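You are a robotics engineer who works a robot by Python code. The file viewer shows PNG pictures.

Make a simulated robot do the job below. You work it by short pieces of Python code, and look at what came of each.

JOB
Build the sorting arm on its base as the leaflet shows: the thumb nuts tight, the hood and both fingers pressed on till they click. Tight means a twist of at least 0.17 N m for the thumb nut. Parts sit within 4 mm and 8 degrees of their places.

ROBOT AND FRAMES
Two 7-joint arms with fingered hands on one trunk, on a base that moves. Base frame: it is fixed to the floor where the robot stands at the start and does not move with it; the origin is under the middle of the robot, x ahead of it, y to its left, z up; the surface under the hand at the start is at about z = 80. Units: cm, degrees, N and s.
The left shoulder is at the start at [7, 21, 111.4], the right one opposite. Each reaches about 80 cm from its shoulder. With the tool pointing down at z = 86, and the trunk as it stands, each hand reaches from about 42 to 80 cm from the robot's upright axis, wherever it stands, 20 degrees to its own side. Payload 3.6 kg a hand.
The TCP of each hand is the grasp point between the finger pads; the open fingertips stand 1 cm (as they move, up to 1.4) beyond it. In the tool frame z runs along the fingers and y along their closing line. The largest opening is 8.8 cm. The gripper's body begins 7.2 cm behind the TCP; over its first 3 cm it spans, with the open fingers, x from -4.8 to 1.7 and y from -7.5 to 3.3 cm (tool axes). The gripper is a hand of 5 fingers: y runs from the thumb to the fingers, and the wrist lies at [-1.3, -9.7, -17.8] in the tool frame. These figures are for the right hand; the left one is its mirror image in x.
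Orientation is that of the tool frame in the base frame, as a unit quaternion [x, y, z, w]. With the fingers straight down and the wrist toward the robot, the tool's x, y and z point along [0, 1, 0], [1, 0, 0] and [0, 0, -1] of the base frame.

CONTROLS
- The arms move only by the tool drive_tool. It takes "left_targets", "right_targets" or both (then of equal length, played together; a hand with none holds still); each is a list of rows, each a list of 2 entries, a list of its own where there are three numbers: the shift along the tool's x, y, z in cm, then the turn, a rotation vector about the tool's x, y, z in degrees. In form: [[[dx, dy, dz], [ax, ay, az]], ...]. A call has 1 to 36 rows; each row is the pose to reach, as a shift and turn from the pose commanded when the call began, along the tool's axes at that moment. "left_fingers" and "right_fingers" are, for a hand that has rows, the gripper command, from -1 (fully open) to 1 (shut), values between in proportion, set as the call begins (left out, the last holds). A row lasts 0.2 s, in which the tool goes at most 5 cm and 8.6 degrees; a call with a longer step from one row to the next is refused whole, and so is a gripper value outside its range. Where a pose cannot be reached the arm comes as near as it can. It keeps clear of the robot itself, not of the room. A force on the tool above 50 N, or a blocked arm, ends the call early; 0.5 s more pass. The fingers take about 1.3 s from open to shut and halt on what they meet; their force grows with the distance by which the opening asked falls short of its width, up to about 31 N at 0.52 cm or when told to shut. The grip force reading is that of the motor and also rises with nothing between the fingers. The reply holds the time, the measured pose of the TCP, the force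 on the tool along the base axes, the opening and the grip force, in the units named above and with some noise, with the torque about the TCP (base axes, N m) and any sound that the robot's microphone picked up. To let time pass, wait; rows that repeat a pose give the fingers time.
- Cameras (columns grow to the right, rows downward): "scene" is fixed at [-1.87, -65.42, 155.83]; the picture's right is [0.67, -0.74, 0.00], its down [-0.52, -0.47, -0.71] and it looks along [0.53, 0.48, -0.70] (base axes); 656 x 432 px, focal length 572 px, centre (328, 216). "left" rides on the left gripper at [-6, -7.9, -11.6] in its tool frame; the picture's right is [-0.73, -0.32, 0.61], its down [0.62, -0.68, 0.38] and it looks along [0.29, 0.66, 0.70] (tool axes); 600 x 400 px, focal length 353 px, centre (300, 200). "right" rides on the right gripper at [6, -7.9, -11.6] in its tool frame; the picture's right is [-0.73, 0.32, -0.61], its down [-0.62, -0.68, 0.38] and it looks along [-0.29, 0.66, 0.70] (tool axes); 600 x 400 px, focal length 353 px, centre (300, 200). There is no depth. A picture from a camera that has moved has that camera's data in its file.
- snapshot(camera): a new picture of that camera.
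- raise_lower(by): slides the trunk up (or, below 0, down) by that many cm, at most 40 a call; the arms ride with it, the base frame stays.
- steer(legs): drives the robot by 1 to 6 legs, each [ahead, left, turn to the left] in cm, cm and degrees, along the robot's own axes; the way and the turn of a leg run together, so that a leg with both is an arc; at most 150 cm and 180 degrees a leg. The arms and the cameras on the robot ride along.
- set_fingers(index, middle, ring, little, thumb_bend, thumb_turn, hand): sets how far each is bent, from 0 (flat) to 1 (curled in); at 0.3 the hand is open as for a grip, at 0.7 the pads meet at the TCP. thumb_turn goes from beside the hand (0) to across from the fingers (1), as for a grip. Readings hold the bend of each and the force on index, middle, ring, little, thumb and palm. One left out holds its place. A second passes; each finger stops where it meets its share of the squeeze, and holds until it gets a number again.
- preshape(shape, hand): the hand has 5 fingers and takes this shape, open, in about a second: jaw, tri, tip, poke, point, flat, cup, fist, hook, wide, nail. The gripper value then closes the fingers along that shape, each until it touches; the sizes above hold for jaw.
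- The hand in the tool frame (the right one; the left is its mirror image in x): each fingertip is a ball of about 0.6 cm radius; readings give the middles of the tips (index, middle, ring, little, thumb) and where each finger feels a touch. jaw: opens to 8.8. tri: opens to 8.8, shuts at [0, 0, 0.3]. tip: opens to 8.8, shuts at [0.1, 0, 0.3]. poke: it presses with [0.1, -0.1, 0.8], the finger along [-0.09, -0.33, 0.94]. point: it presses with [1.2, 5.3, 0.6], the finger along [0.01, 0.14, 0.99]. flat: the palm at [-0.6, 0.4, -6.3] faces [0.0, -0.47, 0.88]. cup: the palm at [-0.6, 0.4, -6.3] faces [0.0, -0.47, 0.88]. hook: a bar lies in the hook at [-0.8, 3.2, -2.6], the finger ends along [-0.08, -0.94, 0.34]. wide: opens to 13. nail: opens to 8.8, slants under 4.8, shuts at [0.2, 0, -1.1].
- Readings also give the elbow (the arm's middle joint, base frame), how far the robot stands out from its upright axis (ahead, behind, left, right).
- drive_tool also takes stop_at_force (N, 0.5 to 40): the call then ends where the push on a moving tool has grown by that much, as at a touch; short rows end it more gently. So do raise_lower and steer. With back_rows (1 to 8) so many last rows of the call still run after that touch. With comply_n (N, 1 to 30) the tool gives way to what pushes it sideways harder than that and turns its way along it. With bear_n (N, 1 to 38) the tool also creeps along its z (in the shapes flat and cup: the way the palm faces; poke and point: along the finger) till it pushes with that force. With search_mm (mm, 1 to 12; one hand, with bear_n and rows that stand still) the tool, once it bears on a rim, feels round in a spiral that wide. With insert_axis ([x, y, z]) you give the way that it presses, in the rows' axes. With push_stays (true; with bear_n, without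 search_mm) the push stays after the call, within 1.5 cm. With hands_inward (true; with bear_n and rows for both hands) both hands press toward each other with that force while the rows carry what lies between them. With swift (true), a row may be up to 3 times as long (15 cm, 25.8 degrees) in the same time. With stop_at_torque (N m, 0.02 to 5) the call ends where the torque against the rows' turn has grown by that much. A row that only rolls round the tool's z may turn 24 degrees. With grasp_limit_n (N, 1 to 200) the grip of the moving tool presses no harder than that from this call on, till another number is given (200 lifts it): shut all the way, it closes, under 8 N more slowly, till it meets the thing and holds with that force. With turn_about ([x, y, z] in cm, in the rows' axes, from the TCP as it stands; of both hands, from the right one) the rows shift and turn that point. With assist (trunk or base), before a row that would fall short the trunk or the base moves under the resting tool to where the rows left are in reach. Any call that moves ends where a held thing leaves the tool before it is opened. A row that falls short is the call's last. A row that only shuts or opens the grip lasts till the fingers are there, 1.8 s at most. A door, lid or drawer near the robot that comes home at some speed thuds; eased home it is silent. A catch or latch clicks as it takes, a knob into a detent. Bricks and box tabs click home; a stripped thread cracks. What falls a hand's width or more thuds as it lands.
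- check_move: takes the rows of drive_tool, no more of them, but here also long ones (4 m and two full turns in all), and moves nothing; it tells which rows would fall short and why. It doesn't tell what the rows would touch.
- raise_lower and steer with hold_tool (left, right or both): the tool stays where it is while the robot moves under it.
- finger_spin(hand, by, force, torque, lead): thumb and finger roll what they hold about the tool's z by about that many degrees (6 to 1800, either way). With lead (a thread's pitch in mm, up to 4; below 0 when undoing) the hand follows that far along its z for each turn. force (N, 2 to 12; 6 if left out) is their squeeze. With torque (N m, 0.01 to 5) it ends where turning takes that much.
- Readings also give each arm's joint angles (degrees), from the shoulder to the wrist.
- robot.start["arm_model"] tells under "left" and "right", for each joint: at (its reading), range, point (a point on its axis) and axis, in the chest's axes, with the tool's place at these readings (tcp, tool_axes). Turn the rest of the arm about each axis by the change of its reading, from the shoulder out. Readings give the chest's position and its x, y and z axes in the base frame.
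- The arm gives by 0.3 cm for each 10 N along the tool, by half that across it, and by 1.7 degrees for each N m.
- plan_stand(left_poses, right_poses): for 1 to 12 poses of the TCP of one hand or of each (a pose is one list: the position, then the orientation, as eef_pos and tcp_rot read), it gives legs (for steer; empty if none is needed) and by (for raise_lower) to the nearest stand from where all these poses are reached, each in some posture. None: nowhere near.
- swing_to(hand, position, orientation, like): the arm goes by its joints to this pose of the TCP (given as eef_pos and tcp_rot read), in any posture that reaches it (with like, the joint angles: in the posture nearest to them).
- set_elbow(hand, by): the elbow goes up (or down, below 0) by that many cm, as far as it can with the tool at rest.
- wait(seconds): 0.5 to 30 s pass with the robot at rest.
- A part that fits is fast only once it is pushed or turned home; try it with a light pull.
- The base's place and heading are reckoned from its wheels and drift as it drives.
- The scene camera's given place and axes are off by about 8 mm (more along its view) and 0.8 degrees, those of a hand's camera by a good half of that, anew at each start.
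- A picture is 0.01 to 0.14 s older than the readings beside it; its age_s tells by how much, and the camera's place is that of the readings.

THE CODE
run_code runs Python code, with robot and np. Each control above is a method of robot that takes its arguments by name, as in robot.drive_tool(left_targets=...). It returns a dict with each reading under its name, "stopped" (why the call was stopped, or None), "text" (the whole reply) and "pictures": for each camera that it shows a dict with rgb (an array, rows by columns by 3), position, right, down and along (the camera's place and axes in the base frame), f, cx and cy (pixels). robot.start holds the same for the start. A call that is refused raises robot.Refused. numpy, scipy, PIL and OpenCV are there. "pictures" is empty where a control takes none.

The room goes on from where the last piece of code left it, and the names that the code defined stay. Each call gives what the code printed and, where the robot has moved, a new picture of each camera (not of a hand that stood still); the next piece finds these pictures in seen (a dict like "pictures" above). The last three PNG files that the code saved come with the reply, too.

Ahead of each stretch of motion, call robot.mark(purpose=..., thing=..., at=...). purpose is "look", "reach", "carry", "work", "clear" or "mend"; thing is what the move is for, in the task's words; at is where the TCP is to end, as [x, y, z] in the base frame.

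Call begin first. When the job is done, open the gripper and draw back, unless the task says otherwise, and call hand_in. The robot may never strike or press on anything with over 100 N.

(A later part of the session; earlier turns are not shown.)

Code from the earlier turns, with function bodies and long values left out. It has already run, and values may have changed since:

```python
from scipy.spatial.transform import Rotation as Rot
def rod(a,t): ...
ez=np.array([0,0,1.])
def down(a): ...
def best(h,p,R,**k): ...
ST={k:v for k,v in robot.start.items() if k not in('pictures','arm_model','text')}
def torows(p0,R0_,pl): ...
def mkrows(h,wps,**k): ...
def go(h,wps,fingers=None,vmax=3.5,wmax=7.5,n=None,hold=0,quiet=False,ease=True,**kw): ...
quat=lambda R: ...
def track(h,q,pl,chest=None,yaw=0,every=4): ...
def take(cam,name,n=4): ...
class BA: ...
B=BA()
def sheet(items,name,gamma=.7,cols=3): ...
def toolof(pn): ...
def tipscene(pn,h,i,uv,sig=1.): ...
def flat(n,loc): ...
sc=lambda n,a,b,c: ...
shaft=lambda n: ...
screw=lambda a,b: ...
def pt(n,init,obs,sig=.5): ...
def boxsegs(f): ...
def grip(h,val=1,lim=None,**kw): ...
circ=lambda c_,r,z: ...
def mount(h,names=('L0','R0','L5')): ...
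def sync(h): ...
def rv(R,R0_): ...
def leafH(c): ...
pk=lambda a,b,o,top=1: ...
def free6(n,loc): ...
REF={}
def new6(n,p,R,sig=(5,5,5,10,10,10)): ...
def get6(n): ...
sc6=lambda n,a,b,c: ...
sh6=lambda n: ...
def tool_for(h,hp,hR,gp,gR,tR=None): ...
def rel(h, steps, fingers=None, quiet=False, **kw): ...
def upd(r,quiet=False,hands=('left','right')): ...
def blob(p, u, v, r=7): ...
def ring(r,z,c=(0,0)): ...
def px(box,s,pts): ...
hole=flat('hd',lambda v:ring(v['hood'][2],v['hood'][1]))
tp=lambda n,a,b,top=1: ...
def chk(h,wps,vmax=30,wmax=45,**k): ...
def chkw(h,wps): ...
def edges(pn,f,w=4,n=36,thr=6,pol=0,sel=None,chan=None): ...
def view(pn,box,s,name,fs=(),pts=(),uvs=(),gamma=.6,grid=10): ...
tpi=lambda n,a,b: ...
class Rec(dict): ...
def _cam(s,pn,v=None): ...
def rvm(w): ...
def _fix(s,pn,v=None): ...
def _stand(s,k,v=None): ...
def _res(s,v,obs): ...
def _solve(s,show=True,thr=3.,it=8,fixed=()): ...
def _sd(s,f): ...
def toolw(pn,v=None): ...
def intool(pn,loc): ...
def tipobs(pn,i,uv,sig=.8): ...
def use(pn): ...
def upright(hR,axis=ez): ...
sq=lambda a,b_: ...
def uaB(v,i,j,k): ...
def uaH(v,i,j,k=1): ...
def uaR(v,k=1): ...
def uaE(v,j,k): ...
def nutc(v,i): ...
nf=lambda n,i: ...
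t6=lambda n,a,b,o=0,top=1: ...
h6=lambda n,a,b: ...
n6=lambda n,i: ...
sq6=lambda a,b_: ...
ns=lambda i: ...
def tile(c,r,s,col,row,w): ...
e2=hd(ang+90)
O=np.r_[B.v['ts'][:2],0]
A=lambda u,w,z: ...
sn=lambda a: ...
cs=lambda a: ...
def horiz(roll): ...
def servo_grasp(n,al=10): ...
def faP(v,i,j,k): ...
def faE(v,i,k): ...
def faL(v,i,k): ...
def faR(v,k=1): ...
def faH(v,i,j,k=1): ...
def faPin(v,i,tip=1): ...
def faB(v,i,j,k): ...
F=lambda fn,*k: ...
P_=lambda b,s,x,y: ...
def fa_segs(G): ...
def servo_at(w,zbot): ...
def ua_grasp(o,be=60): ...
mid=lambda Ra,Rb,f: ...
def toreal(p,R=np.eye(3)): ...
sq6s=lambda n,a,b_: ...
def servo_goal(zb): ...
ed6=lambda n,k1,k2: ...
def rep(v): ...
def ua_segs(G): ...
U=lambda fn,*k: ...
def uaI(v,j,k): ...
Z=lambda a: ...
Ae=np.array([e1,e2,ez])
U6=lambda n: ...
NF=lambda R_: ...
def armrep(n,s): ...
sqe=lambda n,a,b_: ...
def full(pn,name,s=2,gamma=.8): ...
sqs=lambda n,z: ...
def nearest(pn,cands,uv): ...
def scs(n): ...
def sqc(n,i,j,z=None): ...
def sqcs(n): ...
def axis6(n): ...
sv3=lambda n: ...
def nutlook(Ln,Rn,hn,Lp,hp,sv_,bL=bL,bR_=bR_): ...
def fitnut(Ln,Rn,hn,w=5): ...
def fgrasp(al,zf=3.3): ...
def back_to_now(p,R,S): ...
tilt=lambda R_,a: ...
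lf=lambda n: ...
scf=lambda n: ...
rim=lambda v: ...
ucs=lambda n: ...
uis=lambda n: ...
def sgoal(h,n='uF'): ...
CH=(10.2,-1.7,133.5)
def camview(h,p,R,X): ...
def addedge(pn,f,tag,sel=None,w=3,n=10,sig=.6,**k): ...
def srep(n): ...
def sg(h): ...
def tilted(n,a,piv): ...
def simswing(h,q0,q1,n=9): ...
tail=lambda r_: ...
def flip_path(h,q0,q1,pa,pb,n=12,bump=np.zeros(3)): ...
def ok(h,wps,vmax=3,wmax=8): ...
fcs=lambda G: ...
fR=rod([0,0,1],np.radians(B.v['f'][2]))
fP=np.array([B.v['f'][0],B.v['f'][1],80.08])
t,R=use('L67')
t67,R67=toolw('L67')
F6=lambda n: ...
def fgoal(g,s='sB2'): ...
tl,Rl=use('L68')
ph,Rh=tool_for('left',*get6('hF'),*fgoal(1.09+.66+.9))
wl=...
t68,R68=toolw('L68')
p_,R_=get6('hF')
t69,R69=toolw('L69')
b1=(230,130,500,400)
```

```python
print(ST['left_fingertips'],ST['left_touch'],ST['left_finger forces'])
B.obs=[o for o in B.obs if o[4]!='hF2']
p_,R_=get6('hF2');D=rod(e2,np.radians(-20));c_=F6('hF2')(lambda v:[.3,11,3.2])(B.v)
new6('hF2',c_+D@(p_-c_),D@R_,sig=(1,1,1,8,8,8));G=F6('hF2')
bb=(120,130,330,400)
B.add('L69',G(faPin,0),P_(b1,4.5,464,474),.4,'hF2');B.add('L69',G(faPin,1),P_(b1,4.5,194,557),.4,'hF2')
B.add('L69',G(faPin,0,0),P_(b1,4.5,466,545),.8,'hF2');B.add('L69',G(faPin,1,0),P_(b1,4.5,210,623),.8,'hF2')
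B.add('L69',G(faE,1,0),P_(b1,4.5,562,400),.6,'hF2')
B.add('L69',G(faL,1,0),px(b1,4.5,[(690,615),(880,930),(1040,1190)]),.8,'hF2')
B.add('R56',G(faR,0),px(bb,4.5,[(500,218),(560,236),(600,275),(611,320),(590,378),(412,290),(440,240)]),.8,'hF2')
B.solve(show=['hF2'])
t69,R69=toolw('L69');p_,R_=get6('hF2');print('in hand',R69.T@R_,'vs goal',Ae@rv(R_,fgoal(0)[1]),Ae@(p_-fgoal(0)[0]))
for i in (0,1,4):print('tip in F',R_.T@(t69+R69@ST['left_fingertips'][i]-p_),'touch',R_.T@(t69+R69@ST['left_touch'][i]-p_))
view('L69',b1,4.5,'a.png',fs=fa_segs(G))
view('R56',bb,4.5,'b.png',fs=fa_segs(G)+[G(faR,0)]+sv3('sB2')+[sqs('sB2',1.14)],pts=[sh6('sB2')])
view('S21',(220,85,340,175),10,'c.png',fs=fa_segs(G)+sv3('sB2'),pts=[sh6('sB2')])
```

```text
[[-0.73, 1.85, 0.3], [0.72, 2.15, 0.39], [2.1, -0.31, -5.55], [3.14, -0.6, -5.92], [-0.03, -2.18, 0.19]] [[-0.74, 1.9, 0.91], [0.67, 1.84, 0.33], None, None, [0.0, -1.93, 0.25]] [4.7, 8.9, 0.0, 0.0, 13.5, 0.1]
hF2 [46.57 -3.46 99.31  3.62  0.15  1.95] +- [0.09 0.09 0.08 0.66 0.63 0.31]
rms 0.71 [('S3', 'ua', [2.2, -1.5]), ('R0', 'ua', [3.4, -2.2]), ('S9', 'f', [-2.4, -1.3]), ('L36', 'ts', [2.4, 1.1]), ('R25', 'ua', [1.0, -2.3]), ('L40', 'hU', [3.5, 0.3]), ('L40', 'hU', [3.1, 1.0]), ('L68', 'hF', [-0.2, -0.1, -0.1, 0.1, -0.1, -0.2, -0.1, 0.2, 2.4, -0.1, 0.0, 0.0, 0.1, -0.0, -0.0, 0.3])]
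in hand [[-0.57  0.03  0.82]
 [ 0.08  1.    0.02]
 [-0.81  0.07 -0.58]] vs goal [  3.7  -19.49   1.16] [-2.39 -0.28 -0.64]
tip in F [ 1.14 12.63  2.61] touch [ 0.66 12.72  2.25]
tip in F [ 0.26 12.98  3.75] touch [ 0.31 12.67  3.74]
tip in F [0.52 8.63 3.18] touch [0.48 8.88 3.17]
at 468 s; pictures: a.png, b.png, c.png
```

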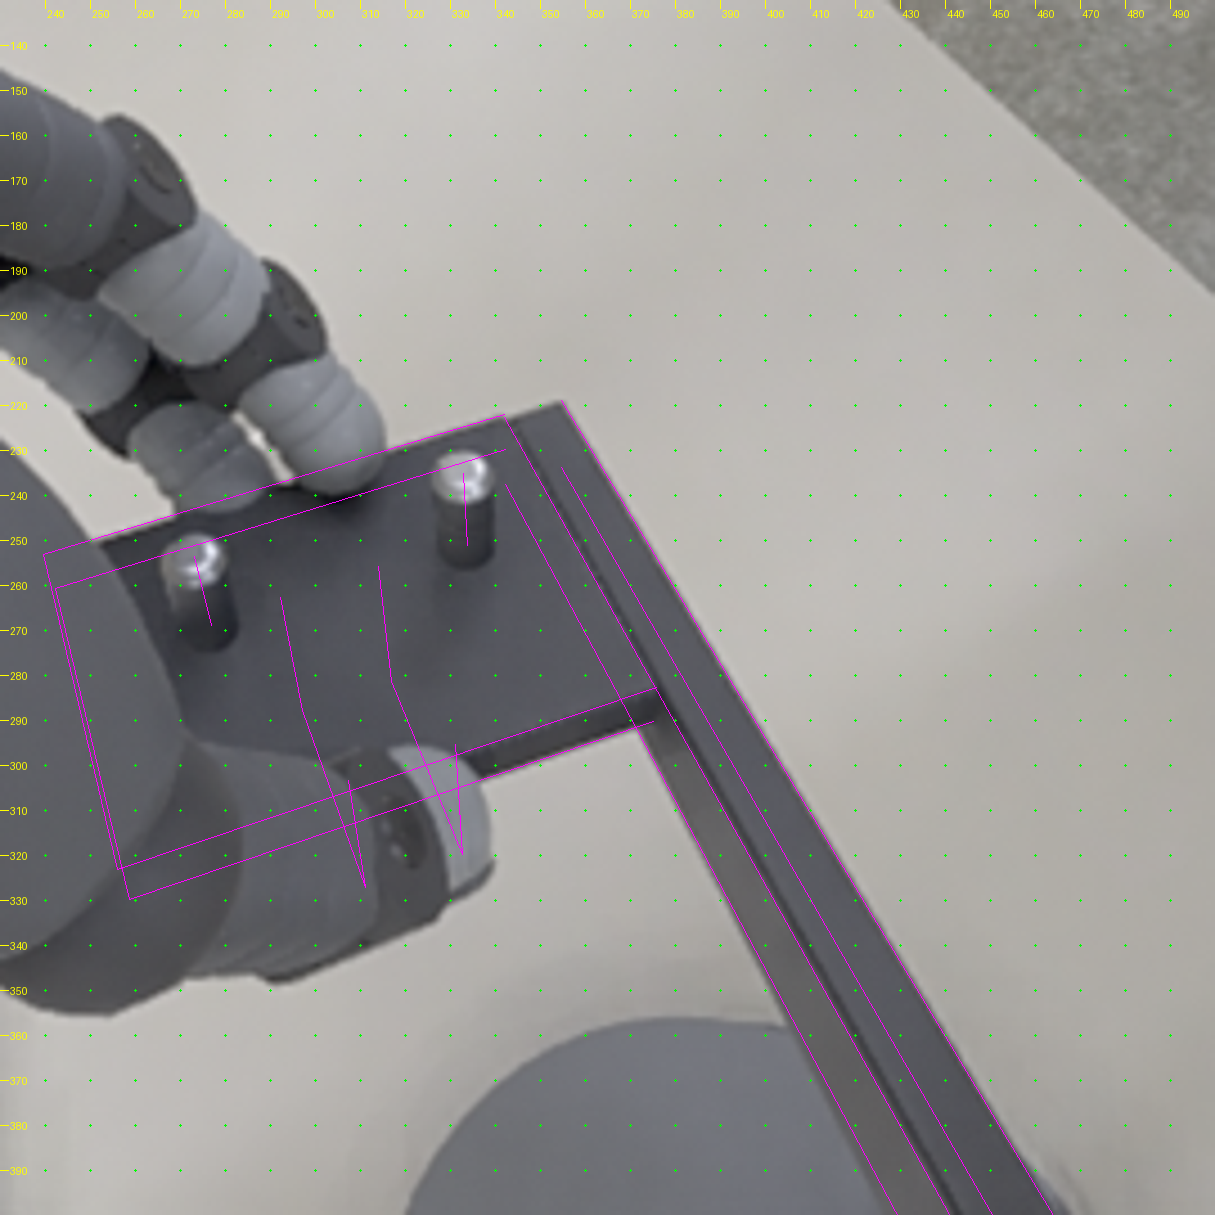

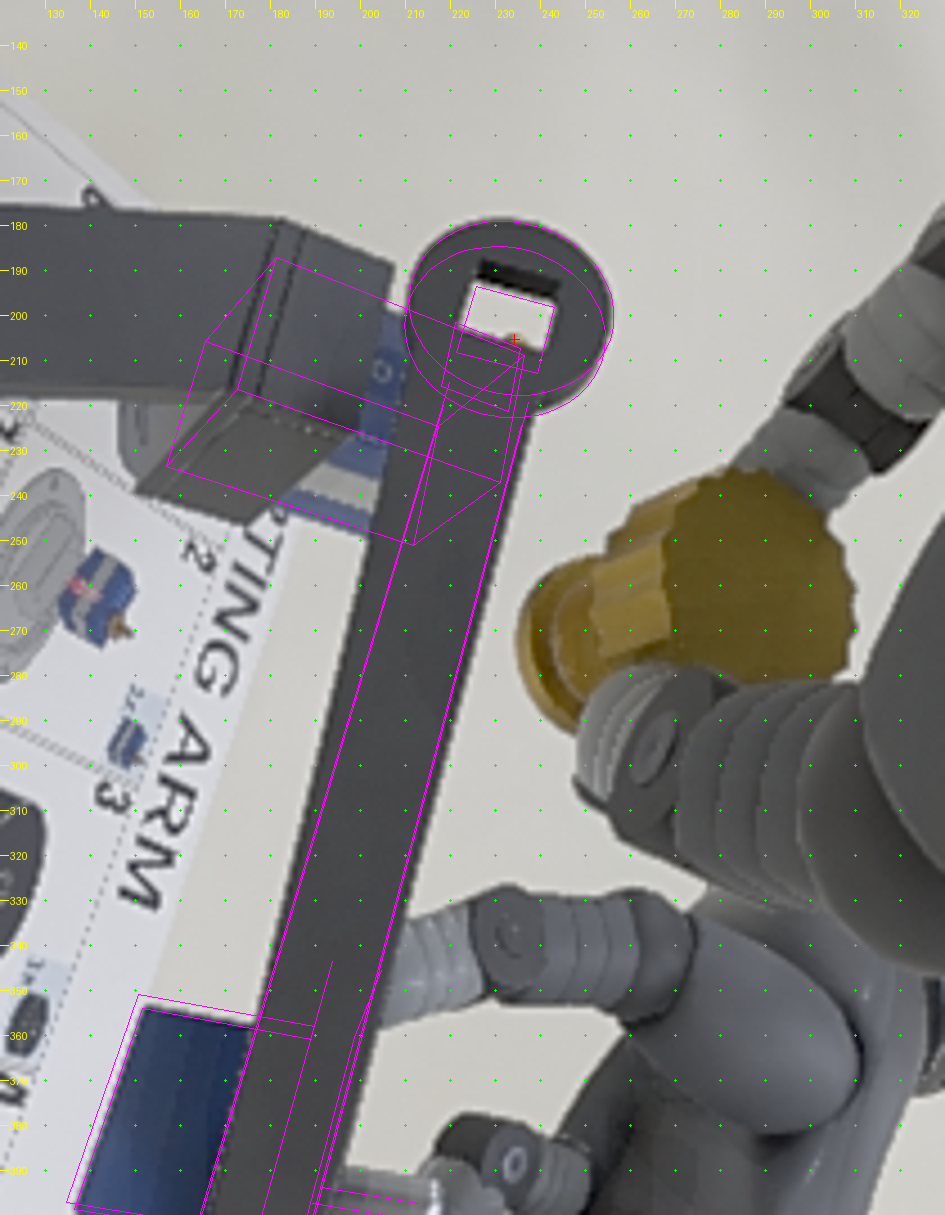

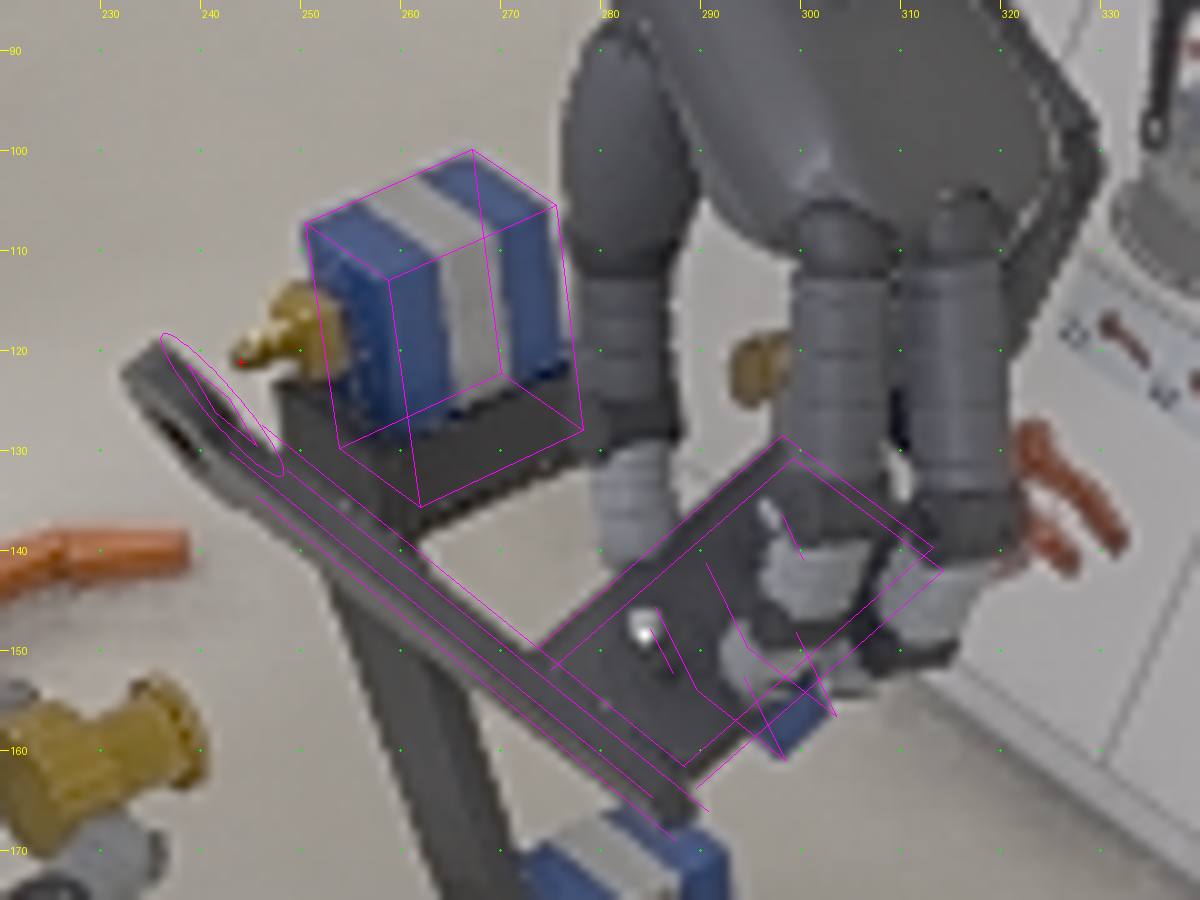

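```python
tl,Rl=use('L69')
ph,Rh=tool_for('left',*get6('hF2'),*fgoal(1.09+.66+.6));print(Ae@(ph-O),Ae@rv(Rh,Rl))
pe,Re=tool_for('left',*get6('hF2'),*fgoal(-.3))
s=ok('left',[(ph,Rh),(pe,Re)],vmax=1,wmax=4);print(s,best('left',pe,Re,chest=CH))
def flook(Ln,Rn,Sn,hn,Lp,hp,sv_='sB2'):
    take('left',Ln);take('right',Rn);take('scene',Sn)
    print(ST['left_fingertips'][:2],ST['left_fingertips'][4],ST['left_touch'])
    ta,Ra=toolw(Lp);p5,R5=get6(hp);tb,Rb=toolw(Ln)
    new6(hn,tb+Rb@Ra.T@(p5-ta),Rb@Ra.T@R5,sig=(.4,.4,.4,3,3,3));G=F6(hn)
    view(Ln,(230,180,480,400),5,'a.png',fs=fa_segs(G))
    view(Rn,bR2,9,'b.png',fs=fa_segs(G)+[G(faR,0),hole(G,0)]+sv3(sv_)+[sqs(sv_,1.14)],pts=[sh6(sv_)])
hole=lambda G,k:(lambda v:np.array([G(faH,i,j,k)(v) for i,j in((1,1),(1,-1),(-1,-1),(-1,1),(1,1))]))
bR2=(150,160,280,280)
if 'every' in s:
    robot.mark(purpose='mend',thing='forearm',at=ph.tolist())
    go('left',[(ph,Rh)],vmax=1,wmax=4.5,hold=1)
    flook('L70','R57','S22','hF3','L69','hF2')
```

```text
[ -2.26  -3.79 101.44] [-3.7  19.49 -1.16]
every row is in reach  17
t 469.2 [] 
  left [48.12, -14.53, 101.5] F [0.7, 0.0, -1.8] T [-0.03, -0.01, -0.03] w 2.95 ff [4.8, 9.0, 0.0, 0.1, 13.4, 0.0] q [62, 6, -84, 66, 119, -69, -42]
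[[-0.73, 1.85, 0.3], [0.72, 2.15, 0.39]] [-0.03, -2.18, 0.19] [[-0.61, 1.91, 0.91], [0.71, 1.93, 0.4], None, None, [0.03, -1.94, 0.36]]
at 469 s; pictures: scene, left, a.png, b.png
```

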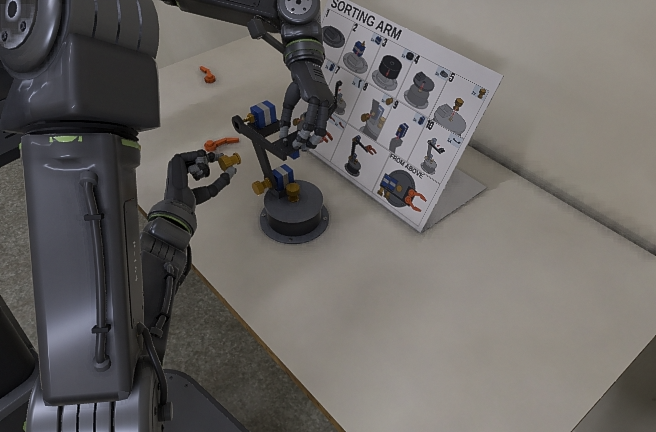

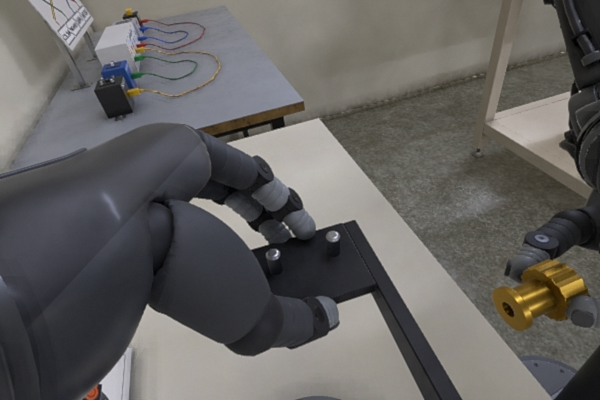

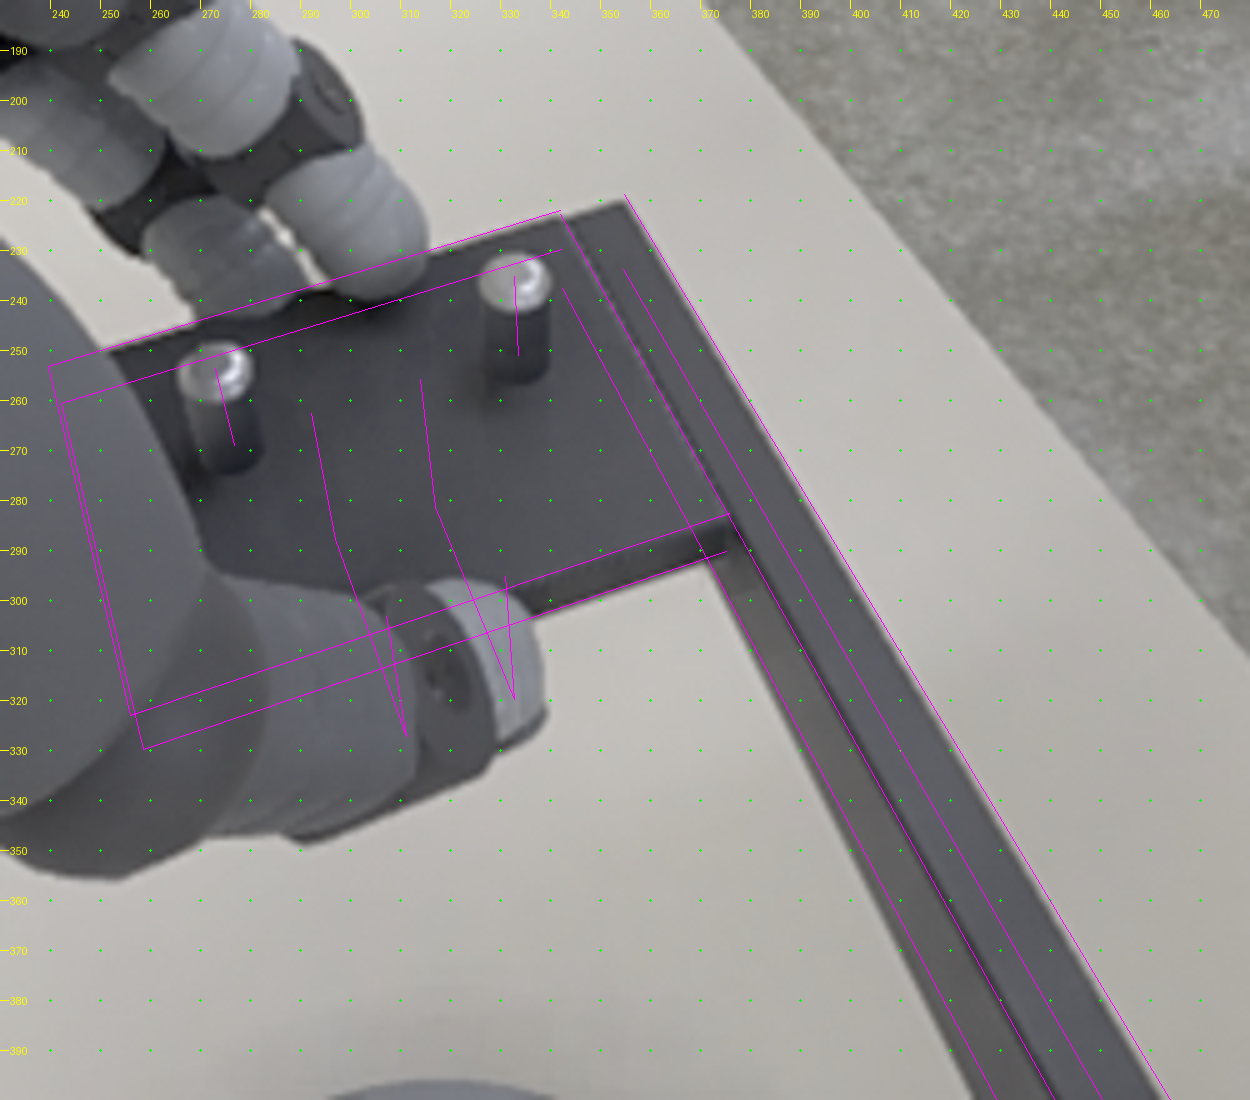

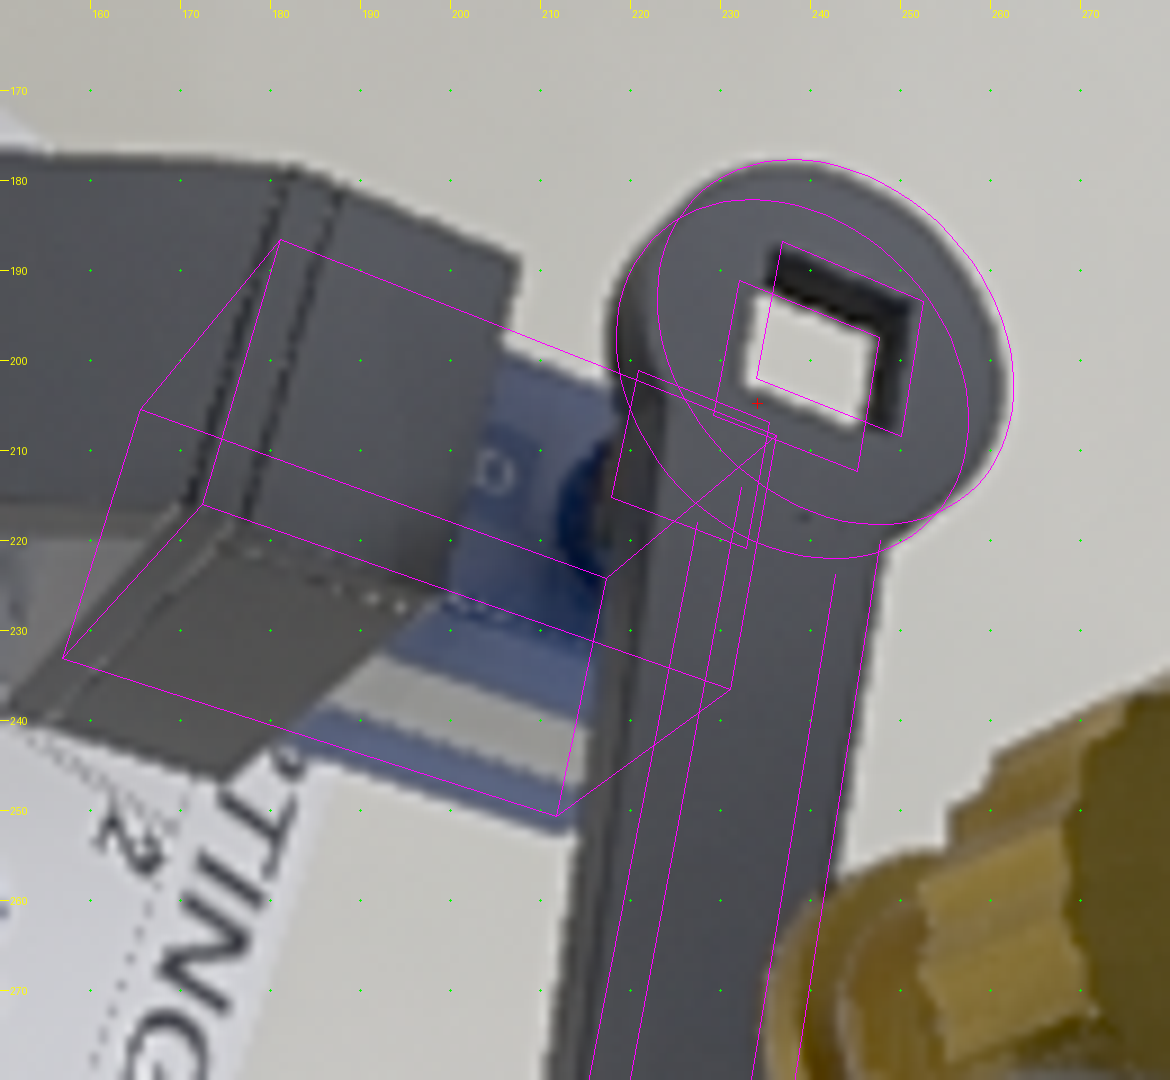

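```python
t48,R48=toolw('R48');t57,R57=toolw('R57')
new6('hm',t57+R57@R48.T@(np.array([B.v['n2'][0],B.v['n2'][1],80.08])-t48),R57@R48.T,sig=(.5,.5,.5,4,4,4))
bA=(140,160,260,270);bN=(480,240,600,350);bN2=(225,220,325,310)
view('R55',bA,9,'a.png',fs=sv3('sB2')+[sqs('sB2',1.14)],pts=[sh6('sB2')])
view('L70',bN,9,'b.png',fs=[n6('hm',i) for i in range(4)])
view('R57',(120,220,330,400),6,'c.png',fs=[n6('hm',i) for i in range(4)]+fa_segs(F6('hF3')))
```

```text
at 469 s; pictures: a.png, b.png, c.png
```

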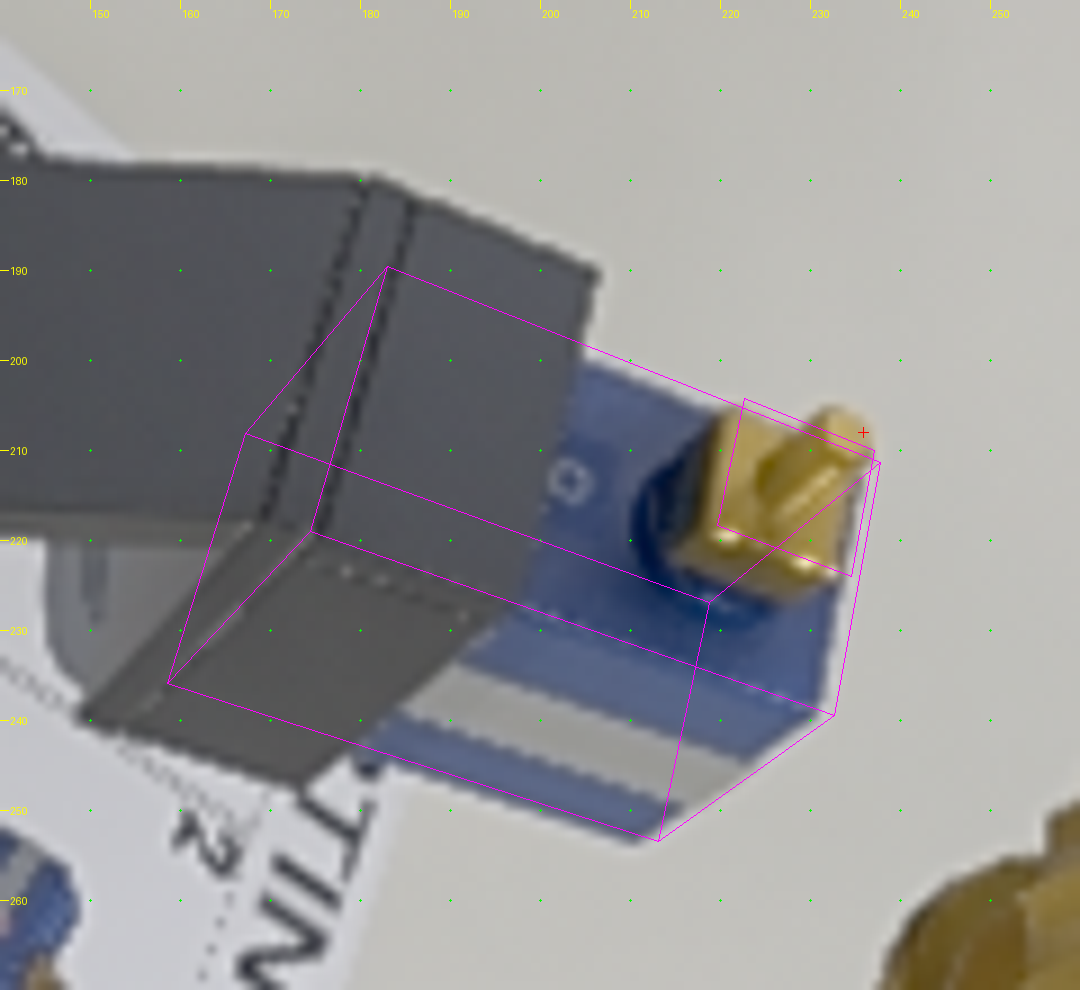

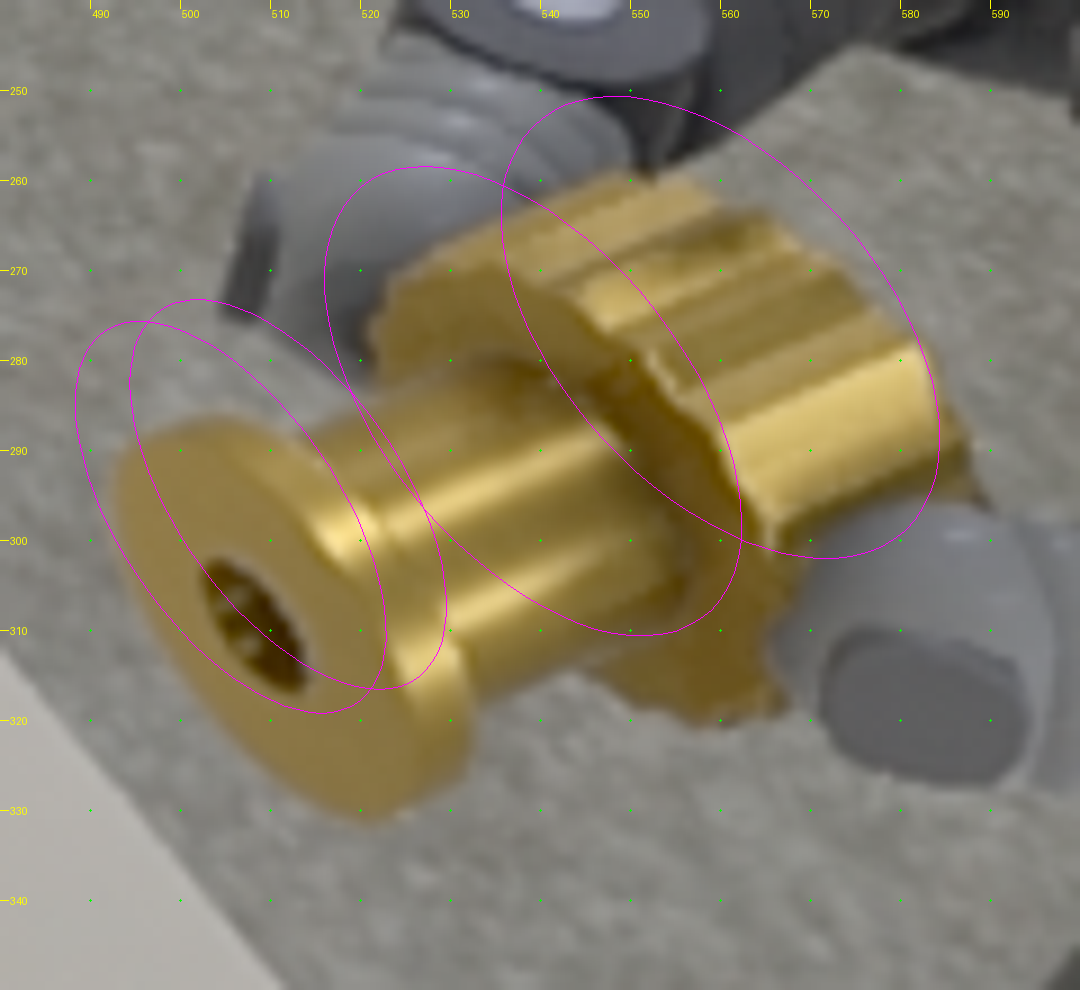

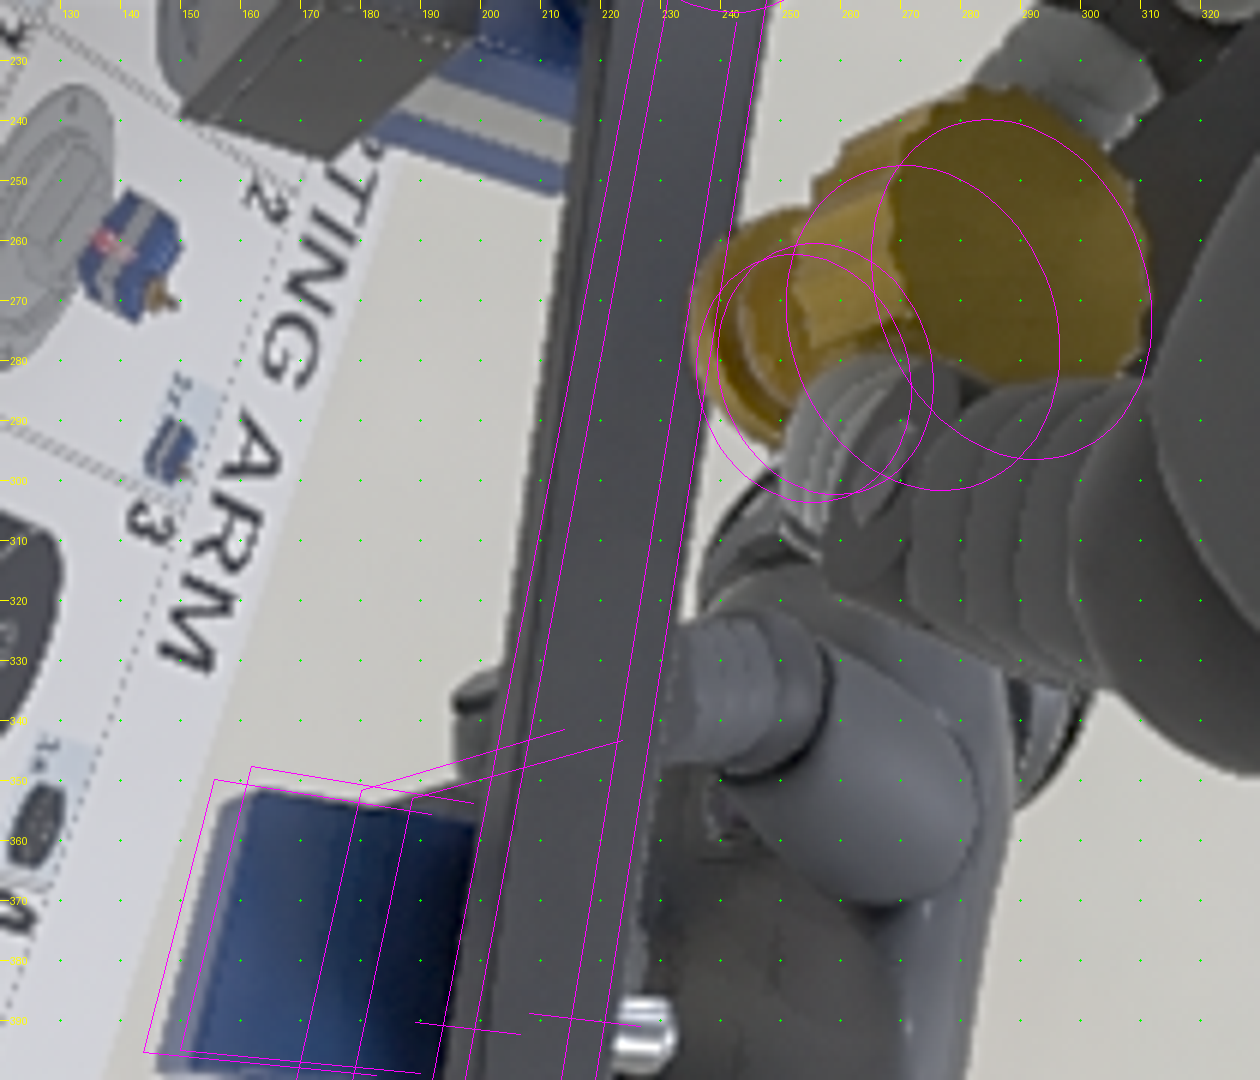

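```python
def addpts(pn,cands,box,s,qs,sig,tag):
    for q in qs:
        uv=P_(box,s,*q);B.add(pn,nearest(pn,cands,uv),uv,sig,tag)
addpts('R55',ucs('uF2'),bA,9,[(603,268),(73,716),(298,793),(375,172)],.5,'uF2')
addpts('R55',scs('sB2'),bA,9,[(640,846),(820,712)],.6,'sB2')
addpts('R55',sqcs('sB2'),bA,9,[(727,408),(836,580),(703,535)],.6,'sB2')
B.add('R55',sh6('sB2'),P_(bA,9,846,428),.6,'sB2')
addpts('R57',ucs('uF2'),bR2,9,[(523,258),(222,783),(295,163)],.4,'uF2')
addpts('R57',scs('sB2'),bR2,9,[(562,837)],.6,'sB2')
G=F6('hF3');hcs=lambda G,k:[G(faH,i,j,k) for i in(1,-1) for j in(1,-1)]
addpts('R57',hcs(G,0),bR2,9,[(770,244),(915,302),(890,443),(743,386)],.4,'hF3')
addpts('R57',hcs(G,1),bR2,9,[(877,342)],.4,'hF3')
B.add('R57',G(faR,0),px(bR2,9,[(790,164),(870,180),(950,245),(1000,335),(1002,420),(960,505)]),.5,'hF3')
B.add('R57',G(faR,1),px(bR2,9,[(606,330),(625,265),(608,375)]),.5,'hF3')
bC=(120,220,330,400)
B.add('R57',G(faL,1,0),px(bC,6,[(762,40),(745,160),(680,600)]),.6,'hF3')
B.add('R57',G(faL,-1,1),px(bC,6,[(558,250),(535,430),(510,620)]),.6,'hF3')
bD=(230,180,480,400)
B.add('L70',G(faPin,0),P_(bD,5,515,278),.4,'hF3');B.add('L70',G(faPin,1),P_(bD,5,216,368),.4,'hF3')
B.add('L70',G(faPin,0,0),P_(bD,5,517,357),.8,'hF3');B.add('L70',G(faPin,1,0),P_(bD,5,232,446),.8,'hF3')
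B.add('L70',G(faE,1,0),P_(bD,5,625,198),.6,'hF3')
B.add('L70',G(faL,1,0),px(bD,5,[(765,437),(975,790),(1155,1090)]),.6,'hF3')
B.add('L70',free6('hm',[0,0,0]),P_(bN,9,253,626),.4,'hm')
B.add('L70',n6('hm',2),px(bN,9,[(112,500),(130,450),(140,610),(220,735),(330,818),(415,745),(385,620),(290,505)]),.7,'hm')
B.add('L70',n6('hm',1),px(bN,9,[(368,330),(395,280),(640,712),(710,730),(765,540),(660,370)]),1.,'hm')
B.add('L70',n6('hm',0),px(bN,9,[(690,178),(780,220),(860,285),(935,365),(975,450)]),1.,'hm')
B.add('R57',n6('hm',0),px(bC,6,[(990,87),(1060,108),(1120,165),(1150,240),(1148,320),(893,230),(905,160)]),.9,'hm')
B.add('R57',n6('hm',2),px(bC,6,[(690,310),(705,255),(745,218),(705,390),(765,440)]),.6,'hm')
B.solve(show=['hF3','hm','sB2','uF2','ua','fa','p_R55','p_R57','p_L70'])
def frep(n,s='sB2'):
    gp,gR=fgoal(0,s)
    def f(v):
        o=v[s];R_=Rot.from_rotvec(np.radians(o[3:])).as_matrix()@REF[s];d=R_.T@(free6(n,[0,0,v['fa'][6]])(v)-sqc(s,0,0)(v));return d[[2,1,0]]*[-1,1,1]
    print('hub inner face - square top (u,w,z)',B.est(f),'rot',Ae@rv(get6(n)[1],gR))
frep('hF3')
view('R57',bR2,9,'b.png',fs=fa_segs(G)+[G(faR,0),hole(G,0)]+sv3('sB2')+[sqs('sB2',1.14)],pts=[sh6('sB2')])
```

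```text
nearest 6 1.9
  nearest 1 2.3
  nearest 5 2.6
  nearest 2 1.8
  nearest 2 2.1
  nearest 3 1.7
  nearest 2 2.2
  nearest 1 1.8
  nearest 3 1.9
  nearest 6 2.6
  nearest 5 1.6
  nearest 2 3.0
  nearest 2 2.3
  nearest 3 1.4
  nearest 1 0.9
  nearest 0 1.5
  nearest 2 1.7
  nearest 1 0.5
hF3 [46.51 -3.2  99.76 -0.24 -0.75  0.1 ] +- [0.08 0.06 0.04 0.25 0.51 0.3 ]
hm [41.2  -9.22 99.42  0.34  4.5   0.4 ] +- [0.08 0.06 0.05 3.89 0.69 0.6 ]
sB2 [53.46 -4.31 98.93 -0.96 -0.09 -0.39] +- [0.06 0.07 0.04 0.63 0.44 0.53]
uF2 [48.76 -7.16 88.36  0.08  0.16 -0.56] +- [0.06 0.07 0.05 0.29 0.25 0.36]
ua [ 8.13 10.06 -3.    1.54  4.5   0.65  1.52  0.61  1.25] +- [0.03 0.03 0.04 0.01 0.01 0.02 0.01 0.01 0.01]
fa [12.75  9.04  0.05  0.63  5.84  0.61  0.68  1.49] +- [0.05 0.05 0.02 0.02 0.02 0.01 0.01 0.01]
p_R55 [-0.03  0.01  0.07  0.02 -0.1   0.01] +- [0.05 0.05 0.04 0.09 0.08 0.08]
p_R57 [ 0.02  0.06 -0.07 -0.08  0.07  0.02] +- [0.05 0.04 0.04 0.09 0.08 0.08]
p_L70 [-0.05 -0.   -0.02  0.02  0.04  0.03] +- [0.05 0.04 0.05 0.09 0.09 0.09]
rms 0.73 [('S3', 'ua', [2.2, -1.5]), ('R0', 'ua', [3.4, -2.2]), ('S9', 'f', [-2.2, -1.1]), ('L36', 'ts', [2.4, 1.1]), ('R25', 'ua', [1.0, -2.3]), ('L40', 'hU', [3.5, 0.3]), ('L40', 'hU', [3.1, 0.9]), ('L68', 'hF', [-0.2, -0.2, -0.1, 0.1, -0.1, -0.2, -0.1, 0.2, 2.4, -0.1, 0.0, 0.0, 0.1, -0.0, 0.0, 0.3]), ('R57', 'hF3', [4.2, 2.2, 0.2])]
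hub inner face - square top (u,w,z) (array([-1.83, -0.05, -0.18]), array([0.07, 0.06, 0.04])) rot [ 0.15 -0.93  0.72]
at 469 s; pictures: b.png
```

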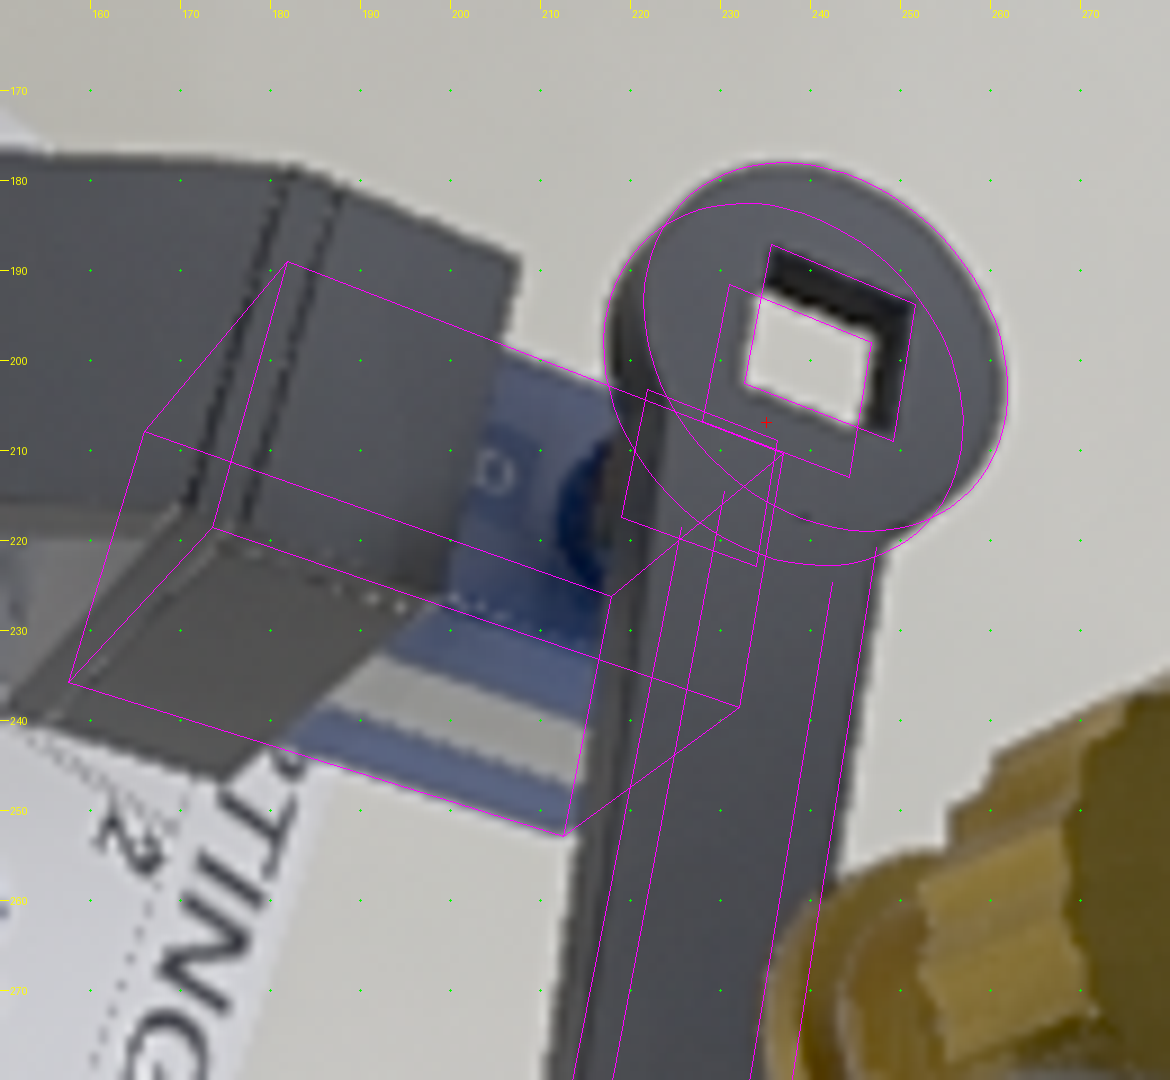

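```python
idx=[i for i,o in enumerate(B.obs) if o[0]=='R57' and o[4]=='hF3' and o[2].shape==(3,2) and o[3]==.6];print(idx)
B.obs=[o for i,o in enumerate(B.obs) if i not in idx];B.solve(show=['fa']);frep('hF3')
tl,Rl=use('L70')
def fg(g,n): return tool_for('left',*get6(n),*fgoal(g+B.v['fa'][6]))
robot.mark(purpose='carry',thing='forearm',at=fg(.3,'hF3')[0].tolist())
upd(robot.drive_tool(left_targets=torows(tl,Rl,[fg(g,'hF3') for g in(1.6,1.3,.95,.6,.35,.35)])),hands=('left',))
flook('L71','R58','S23','hF4','L70','hF3');frep('hF4')
tr,Rr=use('R58');W2=(A(-10.3,6.9,100),horiz(15));print(ok('right',[W2]))
```

```text
[657, 658]
fa [12.73  9.02  0.04  0.62  5.84  0.56  0.68  1.49] +- [0.05 0.05 0.02 0.02 0.02 0.01 0.01 0.01]
rms 0.7 [('S3', 'ua', [2.2, -1.5]), ('R0', 'ua', [3.4, -2.2]), ('S9', 'f', [-2.4, -1.3]), ('L36', 'ts', [2.4, 1.1]), ('R25', 'ua', [1.0, -2.3]), ('L40', 'hU', [3.5, 0.3]), ('L40', 'hU', [3.1, 0.9]), ('L68', 'hF', [-0.1, -0.1, -0.1, 0.1, -0.1, -0.2, -0.1, 0.2, 2.4, -0.1, 0.0, 0.0, 0.1, -0.0, 0.0, 0.3])]
hub inner face - square top (u,w,z) (array([-1.82, -0.04, -0.17]), array([0.08, 0.06, 0.04])) rot [-0.34 -1.05  0.81]
t 470.7 [] 
  left [49.51, -14.71, 101.49] F [-0.2, -0.5, -1.4] T [-0.02, 0.0, 0.01] w 2.78 ff [4.4, 9.5, 0.0, 0.0, 13.5, 0.0] q [63, 2, -84, 58, 121, -73, -46]
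[[-0.64, 1.77, 0.46], [0.72, 2.15, 0.39]] [-0.03, -2.18, 0.19] [[-0.51, 1.9, 0.93], [0.68, 1.89, 0.26], None, None, [0.08, -1.88, 0.34]]
hub inner face - square top (u,w,z) (array([-0.3 ,  0.01, -0.03]), array([0.06, 0.05, 0.03])) rot [ 0.13 -0.06 -0.32]
every row is in reach
at 471 s; pictures: scene, left, a.png, b.png
```

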